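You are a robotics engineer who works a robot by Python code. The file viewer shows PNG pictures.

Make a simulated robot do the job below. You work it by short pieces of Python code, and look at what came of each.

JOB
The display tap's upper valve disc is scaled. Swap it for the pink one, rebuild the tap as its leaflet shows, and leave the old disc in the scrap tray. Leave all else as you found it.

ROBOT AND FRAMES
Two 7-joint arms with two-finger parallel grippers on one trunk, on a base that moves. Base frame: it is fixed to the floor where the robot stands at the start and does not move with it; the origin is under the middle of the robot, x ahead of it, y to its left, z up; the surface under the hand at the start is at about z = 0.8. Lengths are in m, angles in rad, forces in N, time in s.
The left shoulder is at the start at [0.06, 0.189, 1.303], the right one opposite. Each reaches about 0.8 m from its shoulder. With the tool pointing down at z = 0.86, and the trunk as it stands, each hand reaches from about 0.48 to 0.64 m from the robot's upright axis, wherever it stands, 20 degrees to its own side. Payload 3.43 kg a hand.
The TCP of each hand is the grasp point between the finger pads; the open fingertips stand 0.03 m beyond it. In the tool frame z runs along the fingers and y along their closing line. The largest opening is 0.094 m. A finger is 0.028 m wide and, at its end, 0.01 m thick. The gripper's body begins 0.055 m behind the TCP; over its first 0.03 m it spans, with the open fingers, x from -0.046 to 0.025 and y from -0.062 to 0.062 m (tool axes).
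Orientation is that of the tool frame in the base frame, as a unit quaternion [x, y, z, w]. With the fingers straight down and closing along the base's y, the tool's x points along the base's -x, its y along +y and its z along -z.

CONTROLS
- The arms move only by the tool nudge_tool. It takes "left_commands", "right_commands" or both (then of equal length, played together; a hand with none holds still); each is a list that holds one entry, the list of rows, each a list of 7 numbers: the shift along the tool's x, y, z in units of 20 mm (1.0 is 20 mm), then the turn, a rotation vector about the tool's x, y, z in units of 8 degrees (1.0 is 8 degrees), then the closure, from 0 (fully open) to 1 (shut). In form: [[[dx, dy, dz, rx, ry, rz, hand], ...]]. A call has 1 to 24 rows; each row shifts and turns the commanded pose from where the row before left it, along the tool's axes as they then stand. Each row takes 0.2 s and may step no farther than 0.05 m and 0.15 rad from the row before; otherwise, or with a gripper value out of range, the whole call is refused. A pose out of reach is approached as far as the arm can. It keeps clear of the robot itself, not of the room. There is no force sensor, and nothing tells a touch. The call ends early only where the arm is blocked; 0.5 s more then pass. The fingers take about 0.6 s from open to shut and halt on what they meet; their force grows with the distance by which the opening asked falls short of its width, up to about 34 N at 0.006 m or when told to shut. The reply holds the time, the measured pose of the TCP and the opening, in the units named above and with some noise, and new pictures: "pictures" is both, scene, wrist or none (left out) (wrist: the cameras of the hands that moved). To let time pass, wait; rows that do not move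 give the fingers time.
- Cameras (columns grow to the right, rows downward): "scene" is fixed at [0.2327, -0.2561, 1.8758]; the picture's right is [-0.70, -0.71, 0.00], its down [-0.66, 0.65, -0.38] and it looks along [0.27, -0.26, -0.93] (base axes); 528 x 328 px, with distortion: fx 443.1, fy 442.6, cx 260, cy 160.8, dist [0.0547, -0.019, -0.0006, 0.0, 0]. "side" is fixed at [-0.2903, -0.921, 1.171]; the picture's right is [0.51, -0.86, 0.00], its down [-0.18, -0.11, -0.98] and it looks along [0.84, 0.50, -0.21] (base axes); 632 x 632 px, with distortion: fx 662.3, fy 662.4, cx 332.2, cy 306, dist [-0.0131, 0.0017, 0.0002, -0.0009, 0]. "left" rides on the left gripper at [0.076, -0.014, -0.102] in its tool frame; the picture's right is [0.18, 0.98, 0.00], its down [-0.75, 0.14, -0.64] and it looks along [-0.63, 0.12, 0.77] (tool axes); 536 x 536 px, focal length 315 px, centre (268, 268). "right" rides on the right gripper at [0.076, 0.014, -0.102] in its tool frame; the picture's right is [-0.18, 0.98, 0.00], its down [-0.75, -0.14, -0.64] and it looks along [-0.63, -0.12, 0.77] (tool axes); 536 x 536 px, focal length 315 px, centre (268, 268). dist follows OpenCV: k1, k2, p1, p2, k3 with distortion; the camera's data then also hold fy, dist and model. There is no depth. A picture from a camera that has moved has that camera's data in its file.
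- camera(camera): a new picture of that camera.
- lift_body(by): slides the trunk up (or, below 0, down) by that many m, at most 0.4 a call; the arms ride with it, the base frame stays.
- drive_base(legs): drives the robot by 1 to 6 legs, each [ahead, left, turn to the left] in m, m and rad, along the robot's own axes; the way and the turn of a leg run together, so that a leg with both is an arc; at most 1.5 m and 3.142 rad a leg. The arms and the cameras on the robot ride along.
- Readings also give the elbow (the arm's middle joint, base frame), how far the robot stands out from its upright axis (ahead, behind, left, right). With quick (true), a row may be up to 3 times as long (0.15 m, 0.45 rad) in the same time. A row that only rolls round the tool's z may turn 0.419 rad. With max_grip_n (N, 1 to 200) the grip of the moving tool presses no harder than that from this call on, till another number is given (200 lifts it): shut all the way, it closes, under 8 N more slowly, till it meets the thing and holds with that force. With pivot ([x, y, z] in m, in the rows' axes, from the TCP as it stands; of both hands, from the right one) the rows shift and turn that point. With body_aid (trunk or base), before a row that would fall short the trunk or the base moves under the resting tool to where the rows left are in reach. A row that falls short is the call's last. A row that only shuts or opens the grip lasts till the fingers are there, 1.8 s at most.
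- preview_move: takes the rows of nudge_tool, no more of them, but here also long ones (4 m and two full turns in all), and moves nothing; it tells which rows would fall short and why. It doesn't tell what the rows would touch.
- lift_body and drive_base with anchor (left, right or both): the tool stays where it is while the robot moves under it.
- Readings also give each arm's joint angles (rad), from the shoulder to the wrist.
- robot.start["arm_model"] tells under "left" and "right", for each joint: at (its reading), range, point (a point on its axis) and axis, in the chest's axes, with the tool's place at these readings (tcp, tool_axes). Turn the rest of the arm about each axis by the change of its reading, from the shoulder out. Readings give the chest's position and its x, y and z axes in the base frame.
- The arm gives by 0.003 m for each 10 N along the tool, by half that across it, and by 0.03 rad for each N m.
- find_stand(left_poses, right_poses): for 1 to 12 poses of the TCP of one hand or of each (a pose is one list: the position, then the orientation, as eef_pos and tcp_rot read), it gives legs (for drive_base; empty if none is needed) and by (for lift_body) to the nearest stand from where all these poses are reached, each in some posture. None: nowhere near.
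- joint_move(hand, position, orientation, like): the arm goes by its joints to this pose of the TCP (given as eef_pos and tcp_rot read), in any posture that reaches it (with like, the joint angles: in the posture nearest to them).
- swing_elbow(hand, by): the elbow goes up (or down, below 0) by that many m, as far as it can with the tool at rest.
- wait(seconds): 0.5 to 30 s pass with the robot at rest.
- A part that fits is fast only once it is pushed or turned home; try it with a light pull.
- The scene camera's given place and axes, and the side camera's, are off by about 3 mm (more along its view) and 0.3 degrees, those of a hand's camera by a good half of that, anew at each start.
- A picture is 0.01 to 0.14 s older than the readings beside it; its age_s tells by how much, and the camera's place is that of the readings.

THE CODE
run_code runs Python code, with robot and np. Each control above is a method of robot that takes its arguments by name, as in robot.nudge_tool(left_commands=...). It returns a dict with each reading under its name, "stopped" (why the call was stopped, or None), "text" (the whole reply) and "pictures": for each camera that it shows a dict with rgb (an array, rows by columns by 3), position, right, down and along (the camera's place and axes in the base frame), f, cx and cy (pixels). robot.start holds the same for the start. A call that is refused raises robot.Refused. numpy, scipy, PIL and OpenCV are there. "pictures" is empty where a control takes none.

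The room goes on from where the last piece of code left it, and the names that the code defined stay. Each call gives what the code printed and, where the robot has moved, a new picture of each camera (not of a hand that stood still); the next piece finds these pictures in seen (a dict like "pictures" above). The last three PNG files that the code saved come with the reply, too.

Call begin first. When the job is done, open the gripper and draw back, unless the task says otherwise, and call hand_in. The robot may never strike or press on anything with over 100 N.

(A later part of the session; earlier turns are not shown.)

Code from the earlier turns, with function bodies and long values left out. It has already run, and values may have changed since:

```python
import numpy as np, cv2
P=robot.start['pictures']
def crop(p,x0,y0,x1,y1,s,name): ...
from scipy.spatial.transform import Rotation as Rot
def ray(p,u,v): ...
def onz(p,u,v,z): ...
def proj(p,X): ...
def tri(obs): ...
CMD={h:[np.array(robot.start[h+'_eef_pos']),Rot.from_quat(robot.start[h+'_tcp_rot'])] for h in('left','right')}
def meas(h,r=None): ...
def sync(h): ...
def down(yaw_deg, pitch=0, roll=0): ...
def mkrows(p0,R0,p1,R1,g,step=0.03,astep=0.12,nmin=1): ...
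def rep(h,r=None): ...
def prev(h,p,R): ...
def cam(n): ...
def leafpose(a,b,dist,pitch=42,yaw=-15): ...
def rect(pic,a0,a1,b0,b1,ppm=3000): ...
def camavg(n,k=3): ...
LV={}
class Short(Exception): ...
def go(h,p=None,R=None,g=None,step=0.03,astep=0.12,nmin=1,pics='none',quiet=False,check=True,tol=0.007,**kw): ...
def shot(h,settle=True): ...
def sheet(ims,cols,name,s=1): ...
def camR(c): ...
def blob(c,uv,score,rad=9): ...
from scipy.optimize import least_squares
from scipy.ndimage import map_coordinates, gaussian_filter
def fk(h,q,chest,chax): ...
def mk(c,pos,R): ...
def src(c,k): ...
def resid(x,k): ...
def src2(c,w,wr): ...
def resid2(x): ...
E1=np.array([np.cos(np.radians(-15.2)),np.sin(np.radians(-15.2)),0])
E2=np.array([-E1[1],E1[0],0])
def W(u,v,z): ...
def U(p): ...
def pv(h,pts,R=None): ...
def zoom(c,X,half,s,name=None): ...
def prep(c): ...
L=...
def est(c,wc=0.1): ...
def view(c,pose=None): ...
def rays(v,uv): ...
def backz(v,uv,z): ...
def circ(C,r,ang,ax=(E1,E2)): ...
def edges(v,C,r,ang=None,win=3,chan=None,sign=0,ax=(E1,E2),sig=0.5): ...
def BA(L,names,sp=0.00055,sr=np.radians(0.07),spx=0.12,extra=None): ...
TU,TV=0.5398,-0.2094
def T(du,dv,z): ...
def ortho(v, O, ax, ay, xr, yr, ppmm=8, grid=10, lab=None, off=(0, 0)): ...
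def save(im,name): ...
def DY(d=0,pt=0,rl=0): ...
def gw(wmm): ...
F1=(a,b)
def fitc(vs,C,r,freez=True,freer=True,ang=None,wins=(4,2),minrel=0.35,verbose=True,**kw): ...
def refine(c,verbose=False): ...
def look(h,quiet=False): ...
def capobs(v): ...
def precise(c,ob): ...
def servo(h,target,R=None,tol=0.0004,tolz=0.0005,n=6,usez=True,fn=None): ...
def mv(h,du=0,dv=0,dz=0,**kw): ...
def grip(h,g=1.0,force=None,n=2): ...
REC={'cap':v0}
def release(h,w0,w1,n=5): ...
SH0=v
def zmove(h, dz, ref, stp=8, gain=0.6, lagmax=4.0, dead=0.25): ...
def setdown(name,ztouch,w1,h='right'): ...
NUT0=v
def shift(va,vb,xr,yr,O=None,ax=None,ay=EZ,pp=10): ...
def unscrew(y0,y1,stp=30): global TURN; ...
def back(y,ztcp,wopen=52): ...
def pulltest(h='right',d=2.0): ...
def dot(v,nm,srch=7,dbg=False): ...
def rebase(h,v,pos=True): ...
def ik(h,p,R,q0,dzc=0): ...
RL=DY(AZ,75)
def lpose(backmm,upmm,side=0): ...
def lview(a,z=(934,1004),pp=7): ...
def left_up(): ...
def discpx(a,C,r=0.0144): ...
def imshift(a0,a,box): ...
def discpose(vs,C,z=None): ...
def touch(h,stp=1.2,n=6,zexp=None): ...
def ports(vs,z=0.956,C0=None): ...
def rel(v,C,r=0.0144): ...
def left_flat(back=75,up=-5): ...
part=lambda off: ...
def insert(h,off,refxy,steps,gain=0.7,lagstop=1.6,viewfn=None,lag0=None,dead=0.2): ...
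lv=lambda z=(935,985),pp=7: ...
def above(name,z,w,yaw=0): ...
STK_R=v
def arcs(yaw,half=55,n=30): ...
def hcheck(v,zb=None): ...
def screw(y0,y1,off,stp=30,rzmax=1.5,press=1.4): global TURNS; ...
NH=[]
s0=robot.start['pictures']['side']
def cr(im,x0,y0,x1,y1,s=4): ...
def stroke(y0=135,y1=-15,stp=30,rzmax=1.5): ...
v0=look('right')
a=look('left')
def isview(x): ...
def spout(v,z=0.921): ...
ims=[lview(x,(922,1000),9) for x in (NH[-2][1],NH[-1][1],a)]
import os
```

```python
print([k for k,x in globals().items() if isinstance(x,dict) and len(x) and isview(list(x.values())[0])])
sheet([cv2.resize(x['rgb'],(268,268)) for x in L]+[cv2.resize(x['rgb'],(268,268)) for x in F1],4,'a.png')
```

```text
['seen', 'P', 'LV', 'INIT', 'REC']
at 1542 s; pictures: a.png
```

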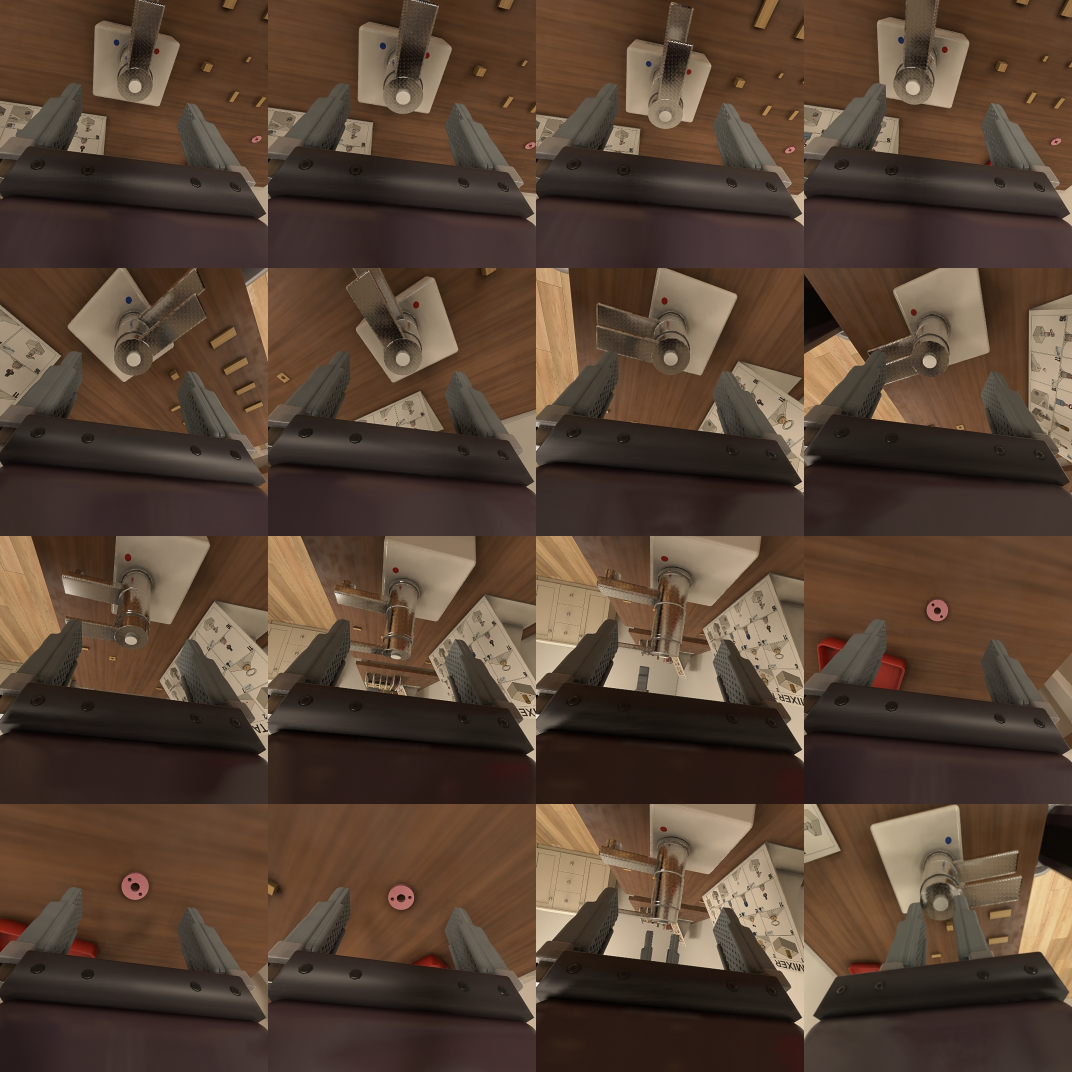

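```python
print(list(LV.keys()), list(P.keys()))
ks=list(LV.keys())
sheet([cv2.resize(LV[k]['rgb'][::-1,::-1].copy(),(400,400)) for k in ks],4,'a.png')
```

```text
['a', 'b', 'c', 'a2'] ['scene', 'right', 'left', 'side']
at 1542 s; pictures: a.png
```

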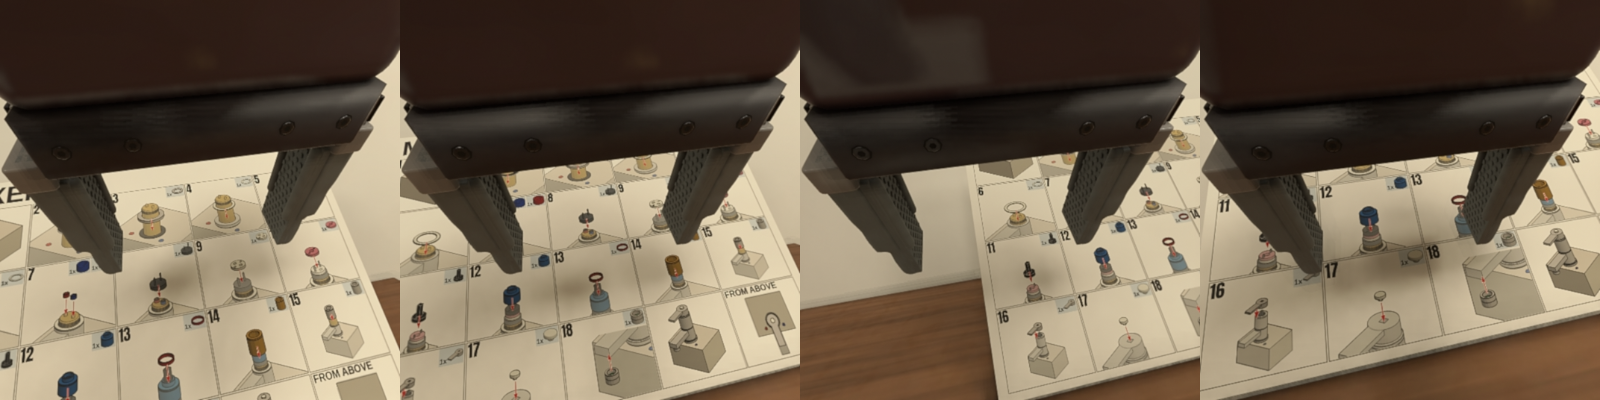

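```python
A=LV['a']['rgb'][::-1,::-1].copy(); B=LV['b']['rgb'][::-1,::-1].copy()
save(cr(A,0,220,470,460,3),'a.png')
save(cr(s0['rgb'],380,225,632,470,4),'b.png')
save(cr(B,0,230,400,440,3),'c.png')
```

```text
at 1542 s; pictures: a.png, b.png, c.png
```

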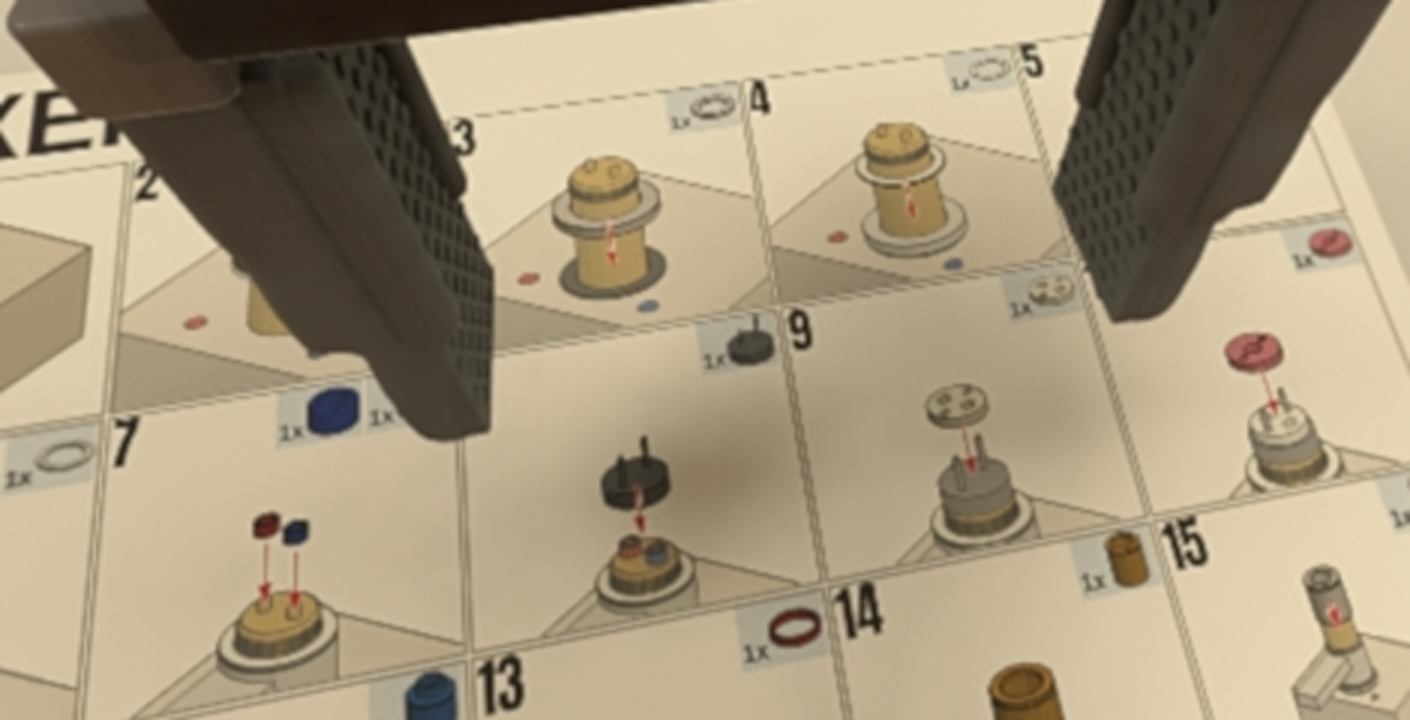

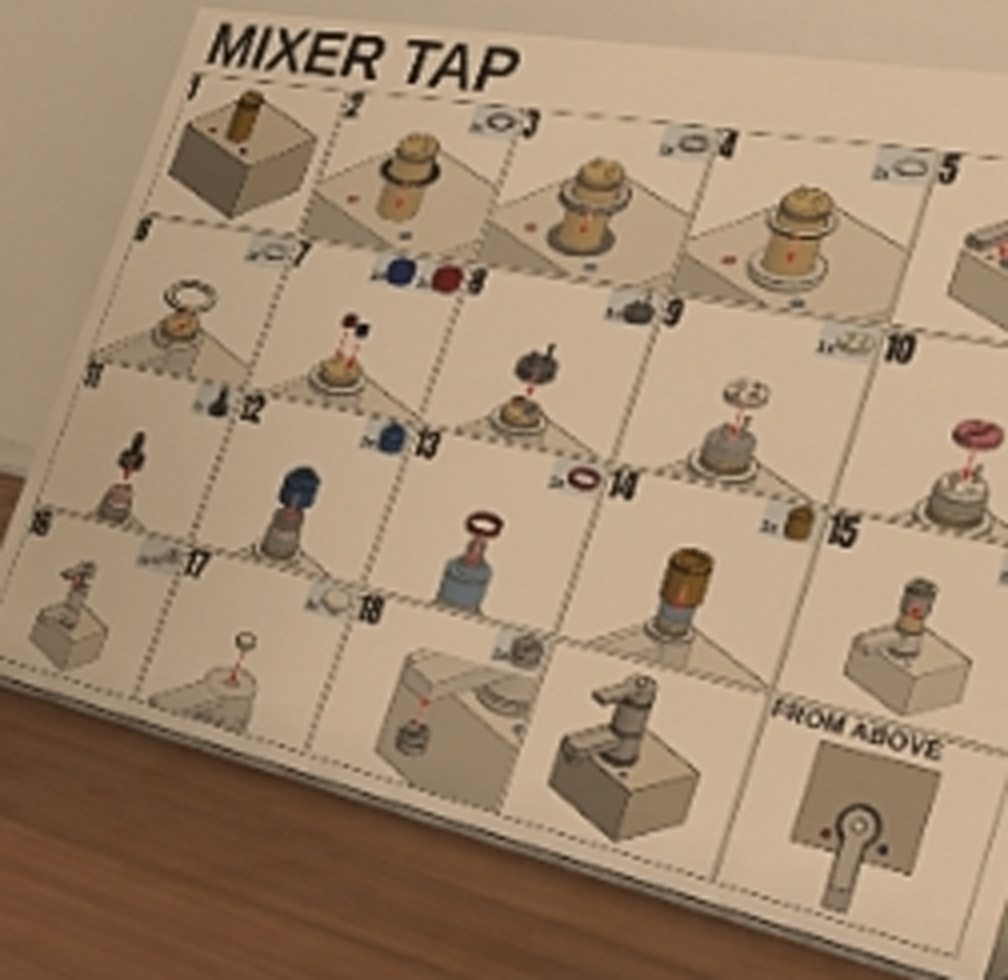

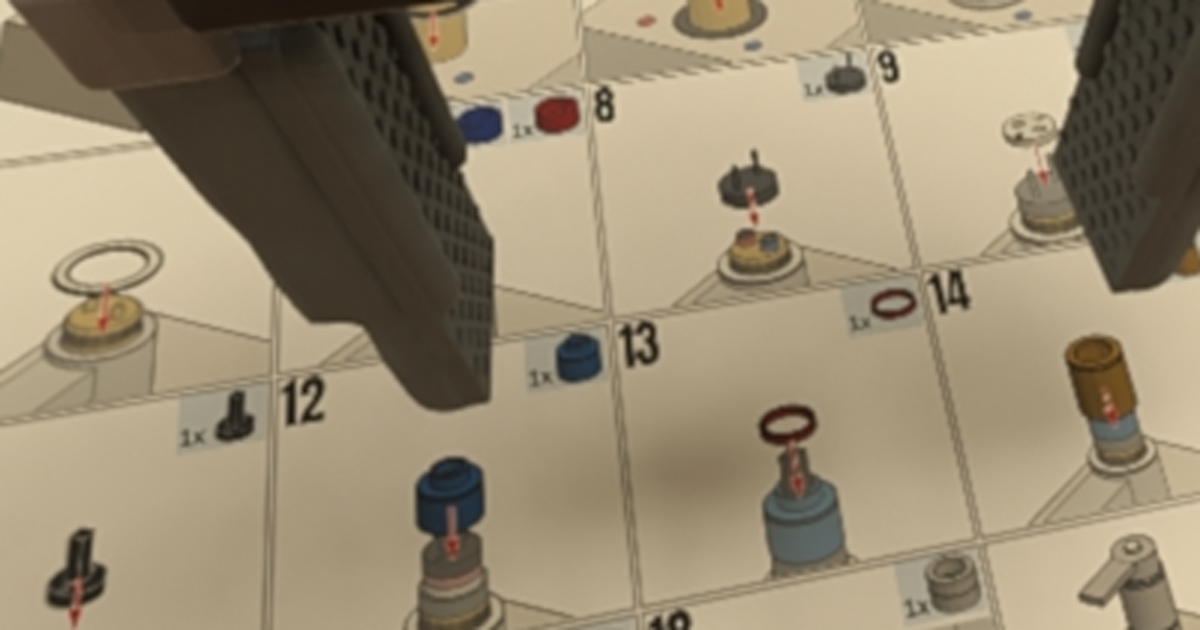

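```python
sp=-4.7; d=W(-np.cos(np.radians(sp)),-np.sin(np.radians(sp)),0)
Pg=T(0.0005,-0.0005,0)+d*0.072
go('right',np.array([Pg[0],Pg[1],1.039]),DY(sp),g=gw(52),quiet=True)
go('right',np.array([Pg[0],Pg[1],0.975]),quiet=True,step=0.015); v=look('right')
save(ortho(v,T(0,0,0.921),-E2,E1,(-45,45),(-125,10),5,grid=10),'r.png')
```

```text
right: uvz=[ 469.9 -203.8  975.5] rel tap=[-69.92   5.6 ] minus cmd=[1.3 0.2 0.5] rot err=[ 0.09 -0.1  -0.15] dots=['b'] w=0.0518
at 1545 s; pictures: scene, right, side, r.png
```

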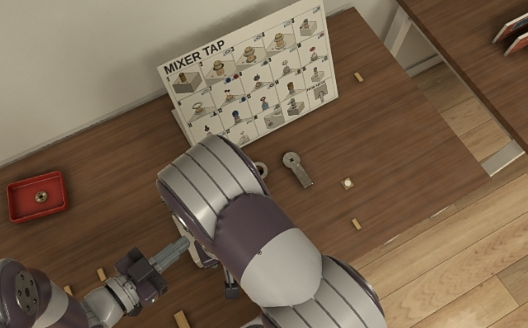

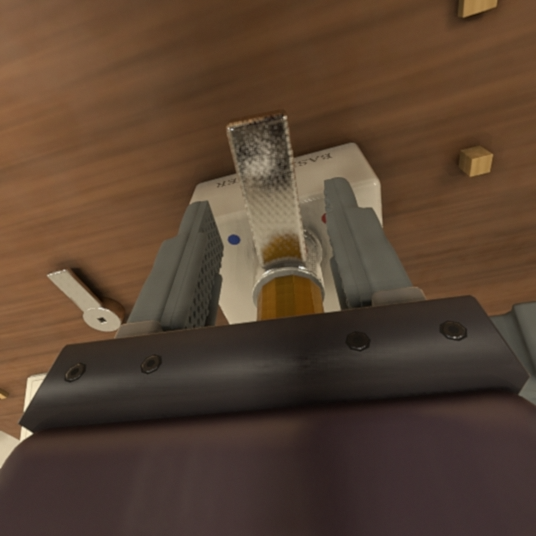

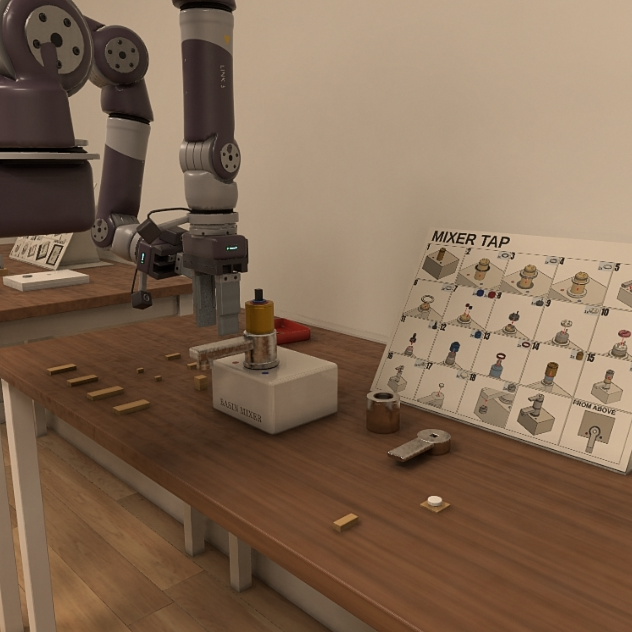

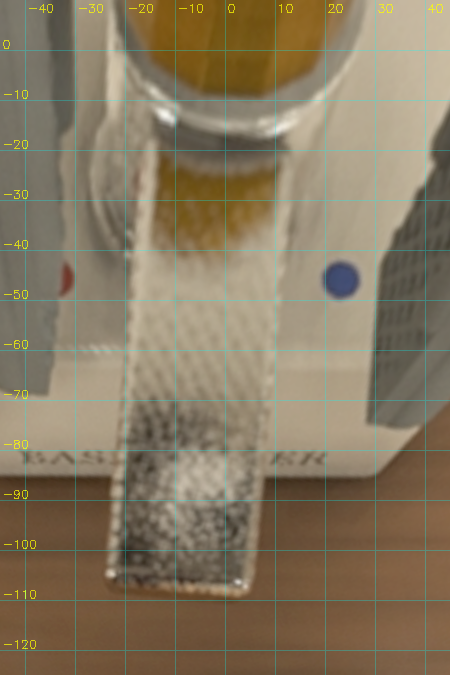

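```python
go('left',lpose(115,0),RL,step=0.015)
Pg=T(0.0005,-0.0005,0)+d*0.080
v=servo('right',np.array([Pg[0],Pg[1],0.950])-E2*0.00047,n=3)
mv('right',0,0,-9,step=0.005); v=look('right')
save(ortho(v,T(0,0,0.921),-E2,E1,(-45,45),(-125,-30),7,grid=10),'r.png')
```

```text
left t=1546.7 pos=[ 0.4664 -0.2024  1.0167] err_mm=[-0.6  1.6  1.6] err_deg=[ 0.11 -0.25  0.08] w=0.0003 stop=None
right servo 2: err=[ 0.52  0.35 -1.03] uvz=[ 461.1 -203.5  949. ] minus cmd=[ 0.8 -0.6 -0.2] rot err=[ 0.08 -0.16 -0.26] dots=['b'] w=0.0518
right: uvz=[ 460.5 -201.9  941.7] rel tap=[-79.28   7.52] minus cmd=[0.3 1.  1.5] rot err=[ 0.11 -0.15 -0.23] dots=['b'] w=0.0518
at 1551 s; pictures: scene, right, left, side, r.png
```

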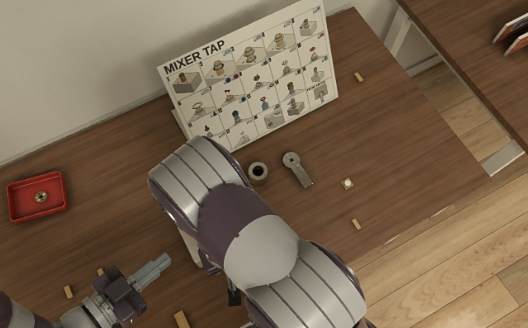

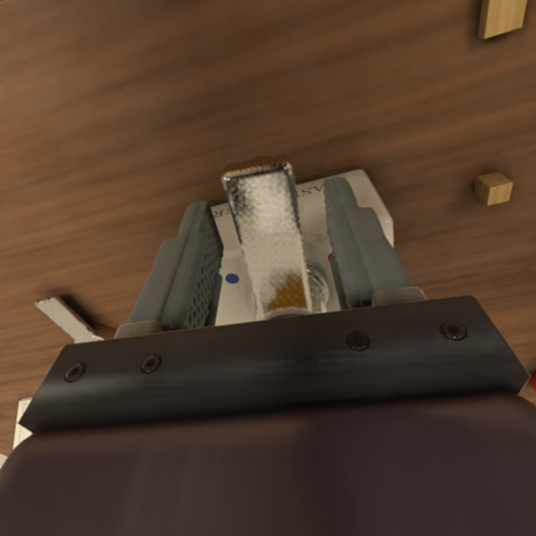

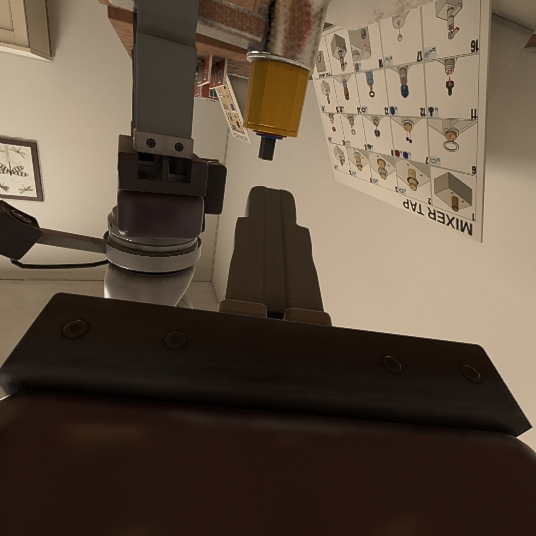

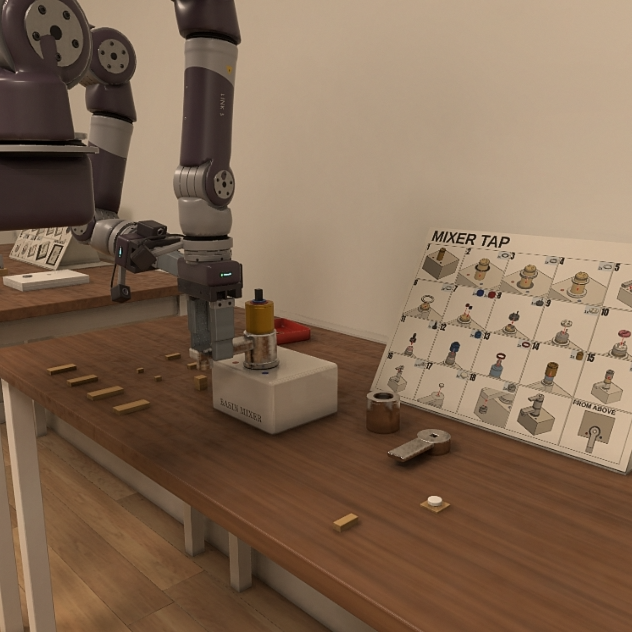

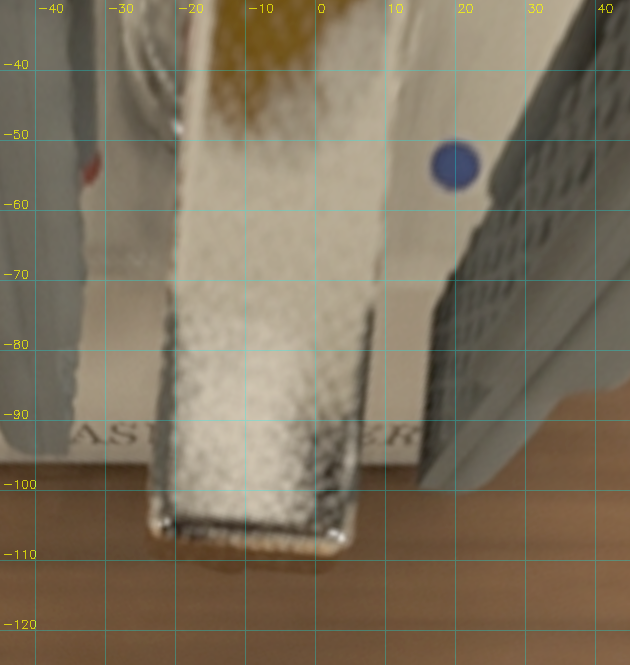

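```python
print(grip('right',1.0,15,6)); v=look('right')
def swing(deg):
    Rz=Rot.from_euler('z',deg,degrees=True); c=T(0,0,0); p=CMD['right'][0]
    go('right',c+Rz.apply(p-c),Rz*CMD['right'][1],quiet=True,step=0.003); v=look('right')
    print('   spout angle from hand',round(-np.degrees(np.arctan2(U(part(np.array([0,0.00047,0]))(v))[1]-TV,TU-U(v['tp'])[0])),2)); return v
for i in range(3): v=swing(1.5)
save(ortho(v,T(0,0,0.921),-E2,E1,(-45,45),(-125,-30),7,grid=10),'r.png')
```

```text
0.0298
right: uvz=[ 460.8 -202.2  941.2] rel tap=[-79.05   7.16] minus cmd=[0.5 0.6 1. ] rot err=[-0.03  0.1  -0.1 ] dots=[] w=0.0298
right: uvz=[ 461.  -204.   941.3] rel tap=[-78.76   5.36] minus cmd=[0.9 0.9 1.1] rot err=[-0.    0.   -0.06] dots=[] w=0.0298
   spout angle from hand -4.23
right: uvz=[ 460.3 -206.4  941.2] rel tap=[-79.47   3.04] minus cmd=[0.3 0.7 1. ] rot err=[ 0.06  0.08 -0.09] dots=[] w=0.0298
   spout angle from hand -2.53
right: uvz=[ 460.7 -207.9  940.6] rel tap=[-79.14   1.46] minus cmd=[0.7 1.2 0.5] rot err=[ 0.12  0.1  -0.05] dots=[] w=0.0298
   spout angle from hand -1.4
at 1557 s; pictures: scene, right, side, r.png
```

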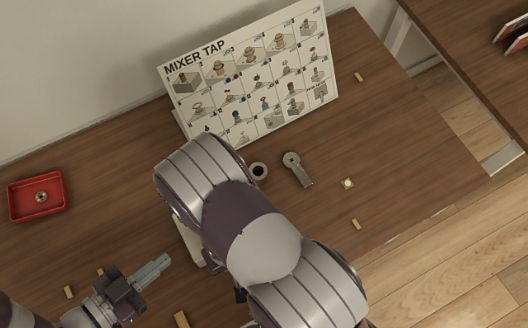

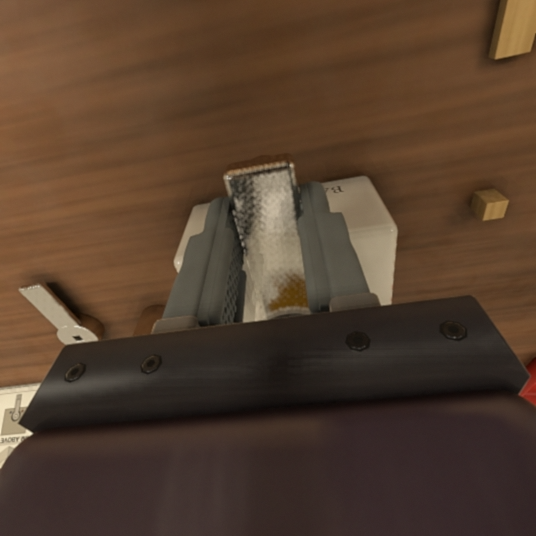

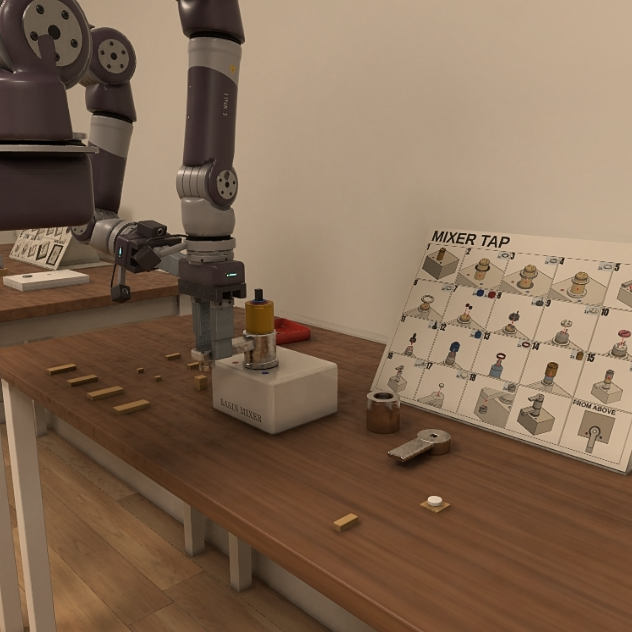

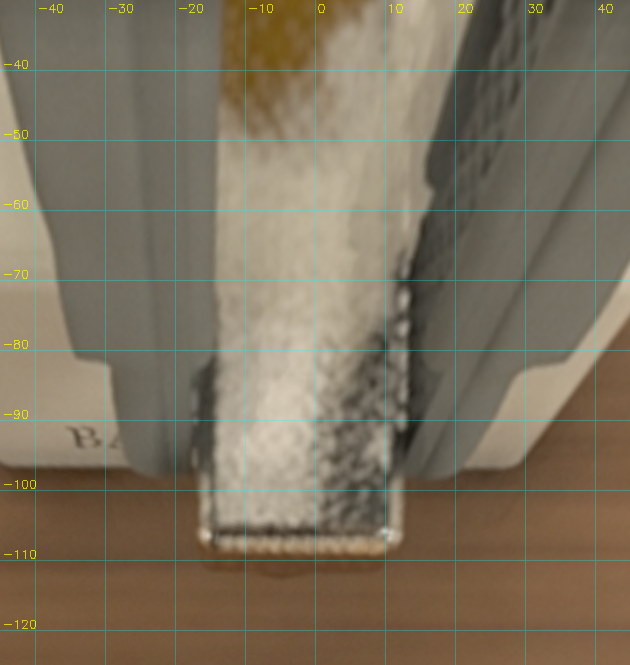

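```python
mv('right',-0.5,-1.7,0,step=0.002); v=look('right')
print(release('right',29,52,6)); v=look('right')
mv('right',0,0,50,step=0.015); mv('right',0,0,50)
go('right',T(0,0,1.039),DY(0),quiet=True); v0=look('right')
print(spout(v0))
sheet([ortho(x,T(0,0,0.921),-E2,E1,(-40,40),(-85,55),7,grid=10) for x in (NUT0,v0)],2,'r.png')
Cc,_=fitc([v0],T(0,0,0.931),0.0238,freez=False,freer=False,wins=(2,1.5),ang=np.radians(np.arange(130,231,4)))
```

```text
right: uvz=[ 459.8 -209.6  941.1] rel tap=[-80.04  -0.15] minus cmd=[0.3 1.3 1. ] rot err=[ 0.2  -0.01  0.46] dots=[] w=0.0299
0.0523
right: uvz=[ 459.9 -210.4  939.9] rel tap=[-79.95  -0.97] minus cmd=[ 0.4  0.5 -0.2] rot err=[ 0.07 -0.04  0.1 ] dots=['b'] w=0.0523
right: uvz=[ 539.2 -207.5 1036.8] rel tap=[-0.6   1.92] minus cmd=[-0.6  1.9 -2.2] rot err=[ 0.1   0.02 -0.11] dots=['b', 'r'] w=0.0523
(np.float64(0.14), np.float64(30.3))
circle [ 539.01 -209.37  931.  ] rel tap [-0.79  0.03] r 23.8 mad 0.06 n 22
at 1564 s; pictures: scene, right, side, r.png
```

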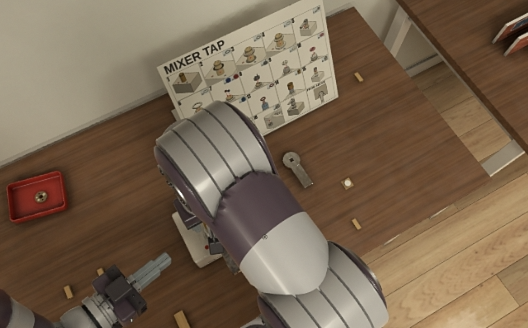

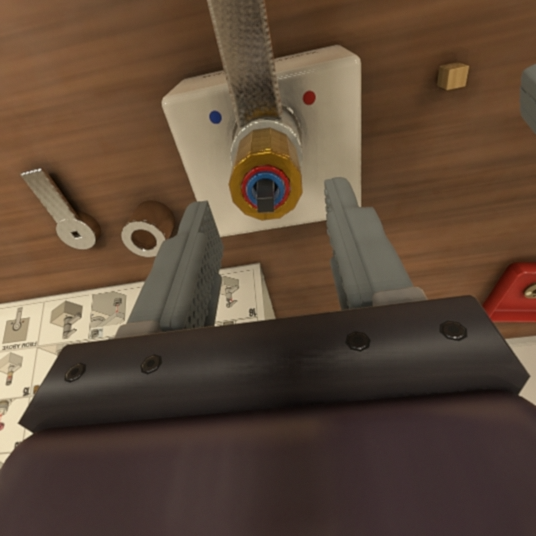

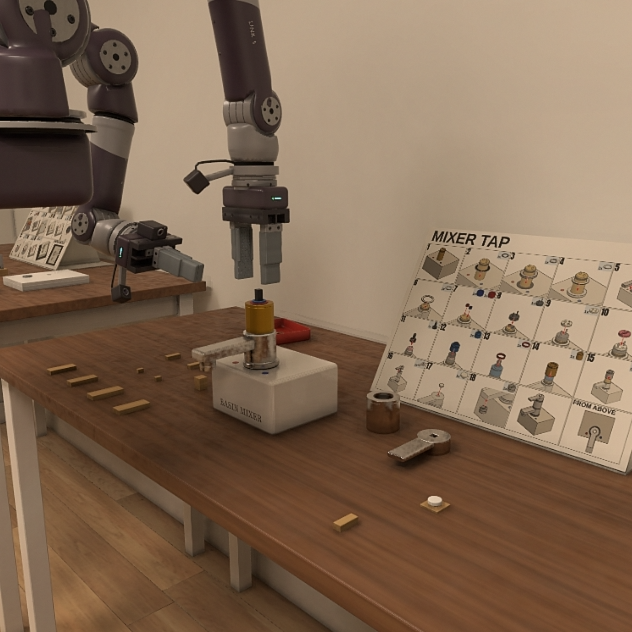

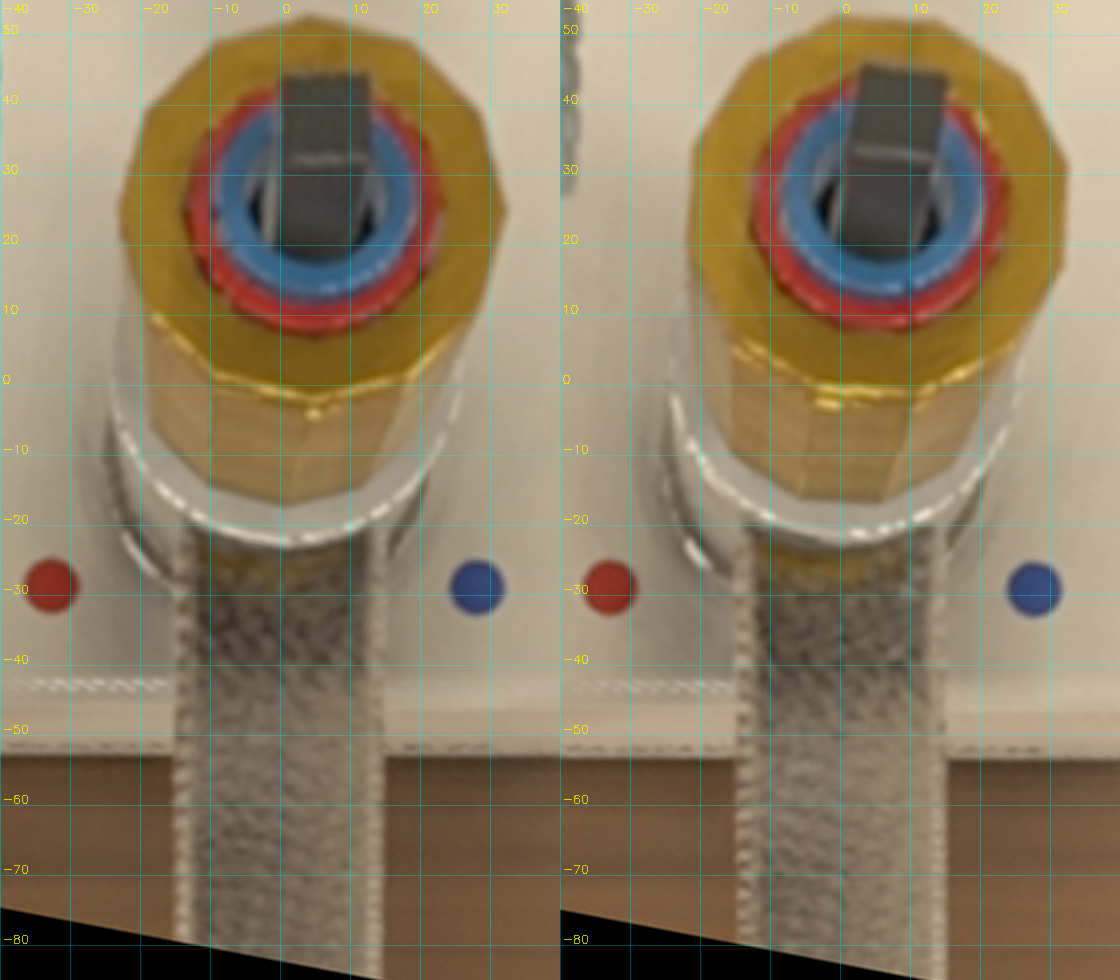

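```python
go('left',lpose(70,-5),RL,step=0.012)
def stemyaw(v,verbose=True):
    # top face of the square shaft, far edge and near (bright) edge
    o=ortho(v,T(0,0,0.995),-E2,E1,(-8,8),(-8,8),30,grid=0); return o
rebase('right',look('right',True))
go('right',R=DY(-6.5),g=gw(24),quiet=True)
v=servo('right',T(-0.0003,0.0,1.030),fn=part(np.array([0,0.00047,0])),n=3)
o0=ortho(v,T(0,0,0.995),-E2,E1,(-12,12),(-12,12),20,grid=5)
v=servo('right',T(-0.0003,0.0,1.0125),fn=part(np.array([0,0.00047,0])),n=5)
a=look('left'); save(lview(a,(935,1005),8),'l.png'); save(o0,'r.png')
```

```text
left t=1565.3 pos=[ 0.466  -0.2476  1.0123] err_mm=[-0.7  1.4  2.2] err_deg=[-0.12 -0.15  0.21] w=0.0003 stop=None
right servo 1: err=[-0.22 -0.    0.39] uvz=[ 539.2 -209.9 1030.4] minus cmd=[-0.  -0.9  1.7] rot err=[-0.12 -0.03  0.14] dots=['b', 'r'] w=0.0243
right servo 4: err=[ 0.24 -0.68  0.1 ] uvz=[ 539.7 -210.5 1012.6] minus cmd=[-0.6 -2.8  2.7] rot err=[-0.12 -0.02  0.16] dots=['b', 'r'] w=0.0243
left: uvz=[ 513.2 -118.  1012.6] rel tap=[-26.63  91.39] minus cmd=[-2.5 -0.1  2.5] rot err=[-0.05 -0.19  0.03] dots=[] w=0.0003
at 1574 s; pictures: scene, right, left, side, l.png, r.png
```

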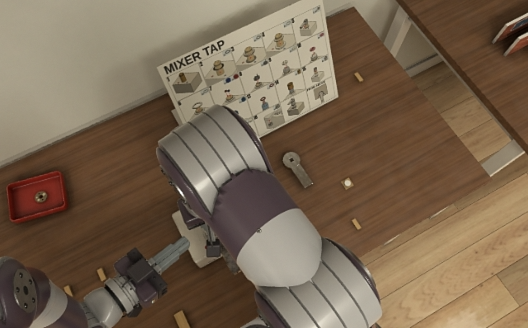

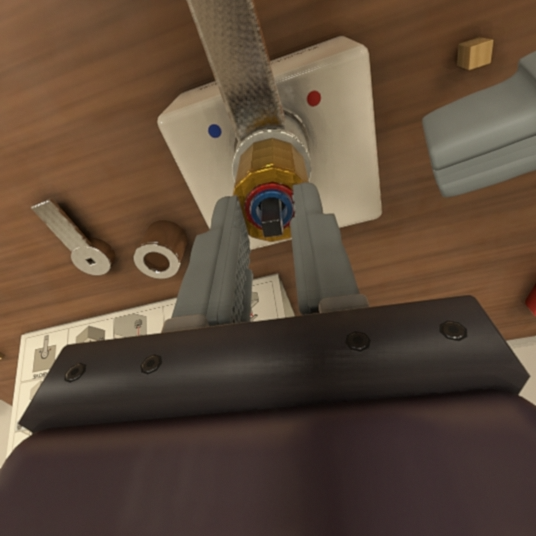

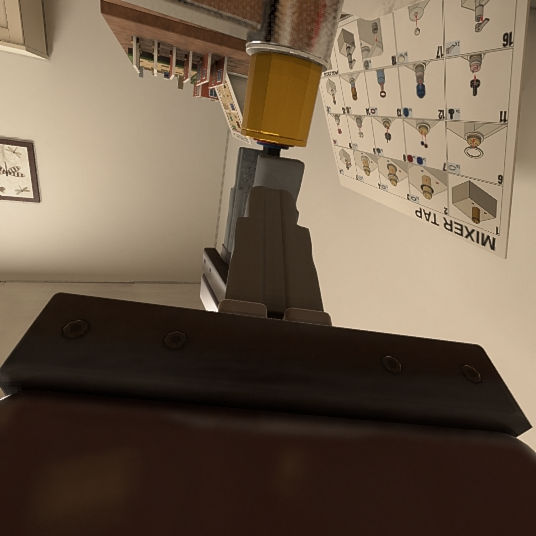

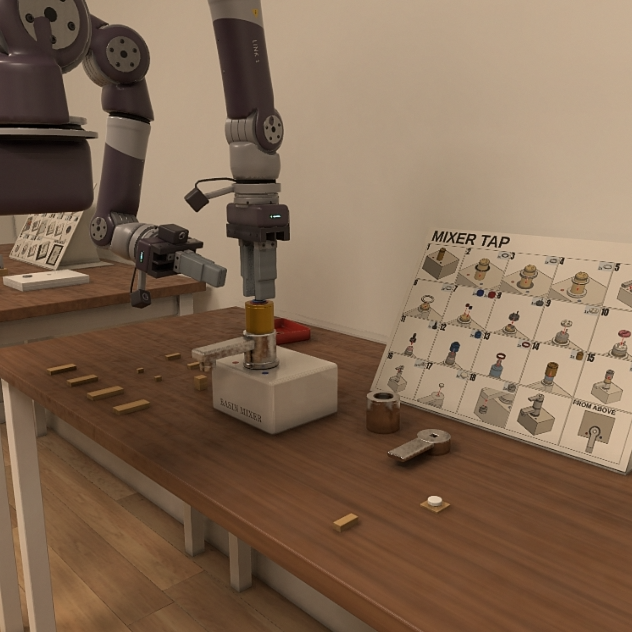

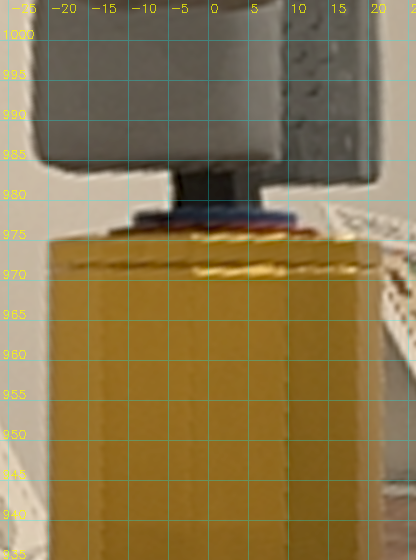

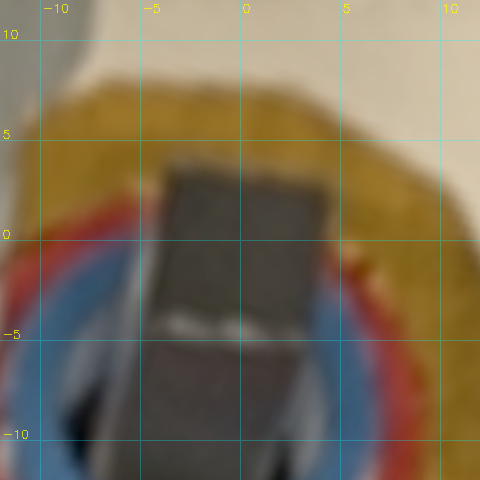

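```python
go('right',CMD['right'][0]+W(-0.0003,0.0006,0),DY(-7.5),quiet=True)
print(grip('right',1.0,15,6)); v=look('right')
for y in (-5,-2.5,0,1.0):
    go('right',R=DY(y),quiet=True,astep=0.03); v=look('right')
print(release('right',7,24,5)); v=look('right')
mv('right',0,0,20,step=0.008); go('right',R=DY(0),quiet=True); v0=look('right')
save(ortho(v0,T(0,0,0.995),-E2,E1,(-25,25),(-35,12),14,grid=5),'r.png')
```

```text
0.0081
right: uvz=[ 540.  -209.5 1012.3] rel tap=[ 0.16 -0.07] minus cmd=[-0.  -2.4  2.4] rot err=[-0.23 -0.14  0.14] dots=['b', 'r'] w=0.0081
right: uvz=[ 539.8 -210.  1011.8] rel tap=[ 0.01 -0.58] minus cmd=[-0.2 -2.9  2. ] rot err=[-0.06 -0.13 -0.23] dots=['b', 'r'] w=0.0081
right: uvz=[ 539.8 -209.6 1011.8] rel tap=[ 0.   -0.15] minus cmd=[-0.2 -2.4  1.9] rot err=[-0.22 -0.08 -0.43] dots=['b', 'r'] w=0.0082
right: uvz=[ 539.4 -209.6 1012. ] rel tap=[-0.39 -0.18] minus cmd=[-0.6 -2.5  2.1] rot err=[-0.25 -0.11 -0.31] dots=['b', 'r'] w=0.0084
right: uvz=[ 539.5 -209.6 1012.1] rel tap=[-0.29 -0.21] minus cmd=[-0.5 -2.5  2.2] rot err=[-0.1  -0.07 -0.52] dots=['b', 'r'] w=0.0085
0.0243
right: uvz=[ 539.8 -209.  1012.7] rel tap=[0.02 0.39] minus cmd=[-0.1 -1.9  2.8] rot err=[-0.31 -0.32  0.11] dots=['b', 'r'] w=0.0243
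right: uvz=[ 539.8 -209.6 1030.7] rel tap=[ 0.05 -0.16] minus cmd=[-0.1 -2.5  0.8] rot err=[-0.3  -0.19  0.05] dots=['b', 'r'] w=0.0243
at 1585 s; pictures: scene, right, side, r.png
```

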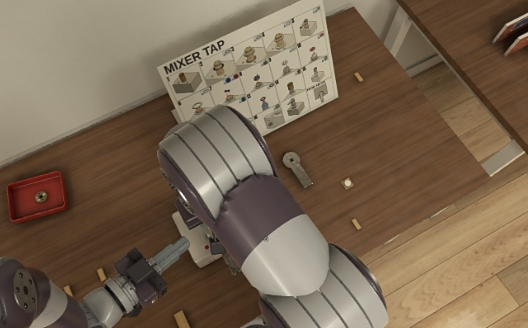

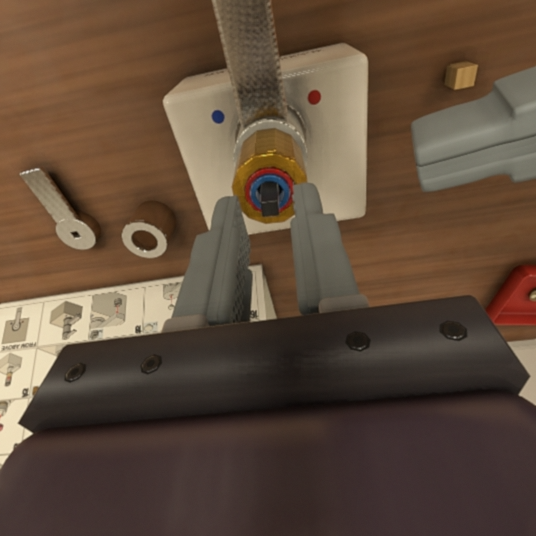

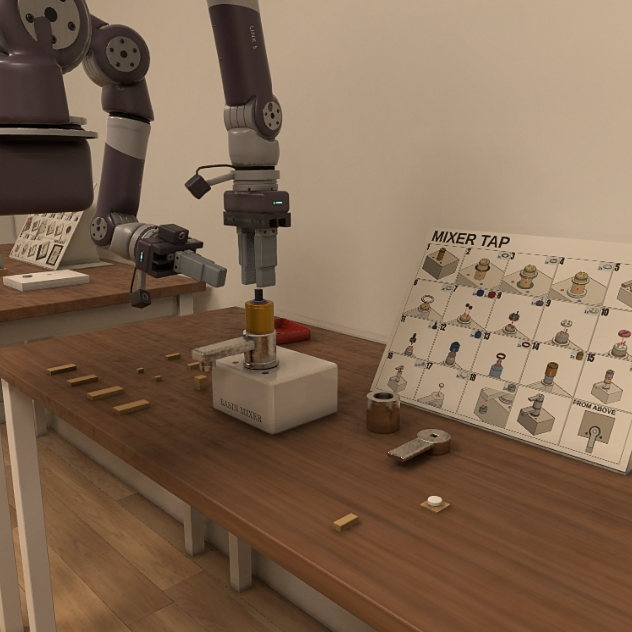

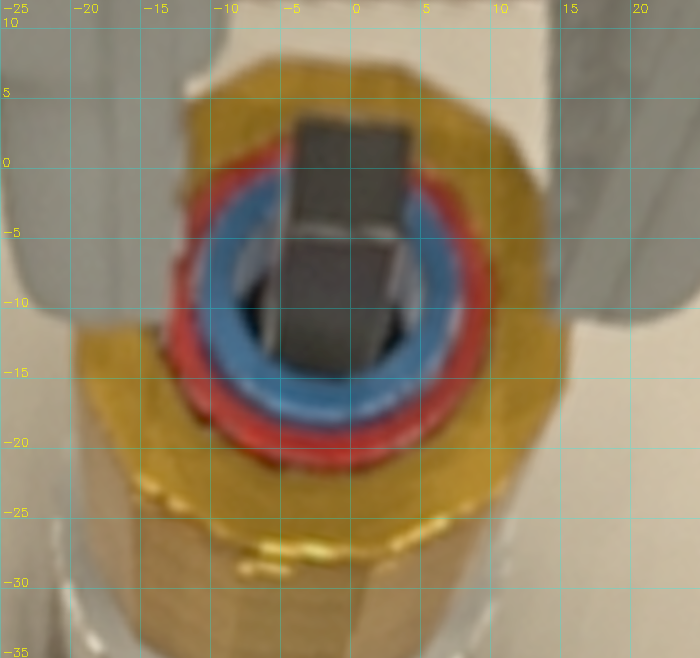

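```python
def sqyaw(v):
    o=ortho(v,T(0,0,0.995),-E2,E1,(-8,8),(-8,8),20,grid=0).astype(float)
    g=gaussian_filter(o[...,0],2); xs=np.arange(-2.8,2.9,0.2); ys=[]
    for x in xs:
        col=g[:,int((x+8)*20)]; d=np.gradient(col); k=40+np.argmin(d[40:130]); ys.append(8-k/20)
    p=np.polyfit(xs,ys,1); return round(np.degrees(np.arctan(p[0])),1),round(p[1],2)
def nutyaw(v,z=0.9757):
    ang=np.radians(np.r_[np.arange(-115,116,2)])
    best=None; C=T(-0.0004,0.0002,z)
    pts,g=edges(v,C,0.0205,ang,win=3); Pw=U(backz(v,pts,z))[:,:2]*1000-U(C)[:2]*1000
    def f(x):
        q=Pw-x[:2]; a=np.arctan2(q[:,1],q[:,0])-x[3]; a=(a%(np.pi/6))-np.pi/12
        return np.linalg.norm(q,axis=1)*np.cos(a)-x[2]
    s=min((least_squares(f,[0,0,20.2,np.radians(a0)],loss='cauchy',f_scale=0.1) for a0 in (0,7,15,22)),key=lambda s:s.cost)
    return 'corner %.1f apothem %.2f centre %s'%(np.degrees(s.x[3])%30,s.x[2],np.round(s.x[:2]+[-0.4,0.2],2))
print(sqyaw(NUT0),nutyaw(NUT0)); print(sqyaw(v0))
release('right',24,50,3); mv('right',0,0,8); vv=look('right'); print(sqyaw(vv),nutyaw(vv))
```

```text
Traceback (most recent call last):
  File "code161", line 16, in <module>
    print(sqyaw(NUT0),nutyaw(NUT0)); print(sqyaw(v0))
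                      ~~~~~~^^^^^^
  File "code161", line 10, in nutyaw
    pts,g=edges(v,C,0.0205,ang,win=3); Pw=U(backz(v,pts,z))[:,:2]*1000-U(C)[:2]*1000
                                          ~^^^^^^^^^^^^^^^^
  File "code15", line 6, in U
    def U(p): p=np.array(p); return np.array([p@E1,p@E2,p[2]])
                                    ~~~~~~~~^^^^^^^^^^^^^^^^^^
ValueError: setting an array element with a sequence. The requested array has an inhomogeneous shape after 1 dimensions. The detected shape was (3,) + inhomogeneous part.
at 1585 s; pictures: none, as the robot has not moved
```

```python
def nutyaw(v,z=0.9757):
    ang=np.radians(np.r_[np.arange(-115,116,2)]); C=T(-0.0004,0.0002,z)
    pts,g=edges(v,C,0.0205,ang,win=3); X=backz(v,pts,z)-C; Pw=np.c_[X@E1,X@E2]*1000
    def f(x):
        q=Pw-x[:2]; a=np.arctan2(q[:,1],q[:,0])-x[3]; a=(a%(np.pi/6))-np.pi/12
        return np.linalg.norm(q,axis=1)*np.cos(a)-x[2]
    s=min((least_squares(f,[0,0,20.2,np.radians(a0)],loss='cauchy',f_scale=0.1) for a0 in (0,7,15,22)),key=lambda s:s.cost)
    return 'corner %.1f apothem %.2f centre %s'%(np.degrees(s.x[3])%30,s.x[2],np.round(s.x[:2]+[-0.4,0.2],2))
print(sqyaw(NUT0),nutyaw(NUT0)); print(sqyaw(v0))
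release('right',24,50,3); mv('right',0,0,8); vv=look('right'); print(sqyaw(vv),nutyaw(vv))
```

```text
(np.float64(2.9), np.float64(3.79)) corner 29.6 apothem 20.27 centre [-0.21  0.14]
(np.float64(-3.5), np.float64(3.36))
right: uvz=[ 539.7 -209.4 1039.9] rel tap=[-0.05 -0.  ] minus cmd=[-0.2 -2.3  2. ] rot err=[-0.02 -0.24  0.04] dots=['b', 'r'] w=0.0503
(np.float64(-3.4), np.float64(3.31)) corner 12.2 apothem 20.18 centre [-0.49  0.16]
at 1587 s; pictures: scene, right, side
```

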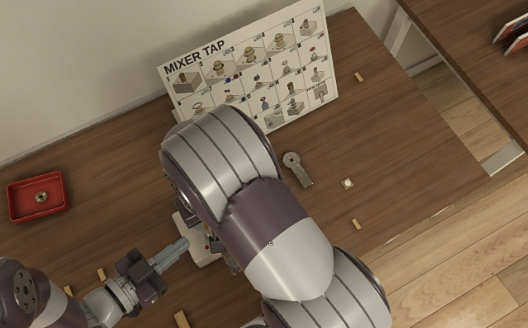

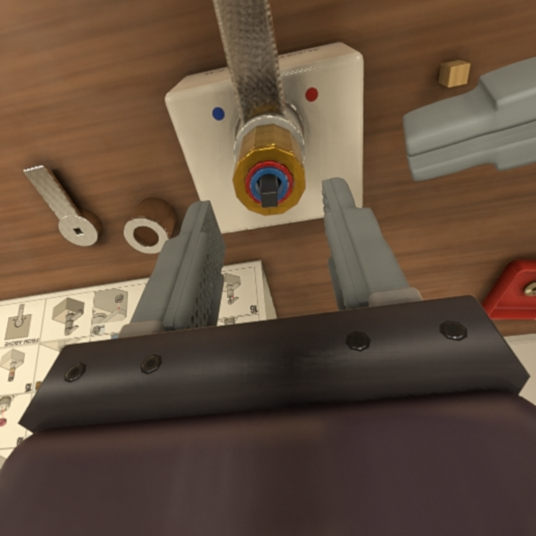

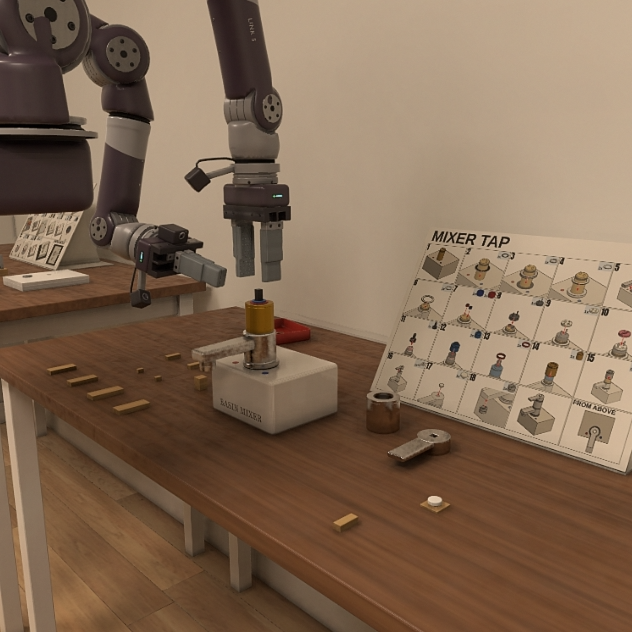

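```python
rebase('right',vv)
go('right',R=DY(-3.4),g=gw(24),quiet=True)
v=servo('right',T(-0.0003,0.0,1.0118),fn=part(np.array([0,0.00047,0])),n=5)
print(grip('right',1.0,34,6)); v=look('right')
for y in (-1,1,3,5):
    go('right',R=DY(y),quiet=True,astep=0.03); v=look('right')
    if v['w']>0.0087: break
print(release('right',7,50,6)); v=look('right')
mv('right',0,0,27,step=0.008); go('right',R=DY(0),quiet=True); vv=look('right'); print(sqyaw(vv),nutyaw(vv),spout(vv))
```

```text
right servo 2: err=[-0.02  0.08  0.2 ] uvz=[ 539.4 -209.8 1012. ] minus cmd=[-0.1 -0.7  0.2] rot err=[-0.02  0.24  0.15] dots=['b', 'r'] w=0.0236
0.0079
right: uvz=[ 539.6 -209.7 1012.2] rel tap=[-0.24 -0.26] minus cmd=[ 0.  -0.5  0.4] rot err=[-0.03  0.3   0.09] dots=['b', 'r'] w=0.0079
right: uvz=[ 539.6 -209.6 1012.1] rel tap=[-0.24 -0.15] minus cmd=[ 0.  -0.4  0.3] rot err=[-0.26  0.18 -0.38] dots=['b', 'r'] w=0.0079
right: uvz=[ 539.7 -209.8 1012.1] rel tap=[-0.09 -0.38] minus cmd=[ 0.2 -0.7  0.3] rot err=[ 0.03  0.27 -0.46] dots=['b', 'r'] w=0.008
right: uvz=[ 539.5 -209.4 1012.1] rel tap=[-0.35  0.04] minus cmd=[-0.1 -0.2  0.3] rot err=[-0.27  0.13 -0.6 ] dots=['b', 'r'] w=0.0084
right: uvz=[ 539.5 -209.7 1012.4] rel tap=[-0.35 -0.25] minus cmd=[-0.1 -0.5  0.5] rot err=[-0.13  0.18 -0.54] dots=['b', 'r'] w=0.0084
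0.0502
right: uvz=[ 539.1 -208.  1012. ] rel tap=[-0.66  1.41] minus cmd=[-0.4  1.1  0.2] rot err=[-0.02  0.14 -0.06] dots=['b', 'r'] w=0.0502
right: uvz=[ 540.2 -209.  1037.9] rel tap=[0.39 0.38] minus cmd=[ 0.7  0.1 -0.9] rot err=[-0.05  0.26 -0.01] dots=['b', 'r'] w=0.0502
(np.float64(-2.9), np.float64(3.54)) corner 12.4 apothem 20.22 centre [-0.36  0.21] (np.float64(0.14), np.float64(30.3))
at 1605 s; pictures: scene, side
```

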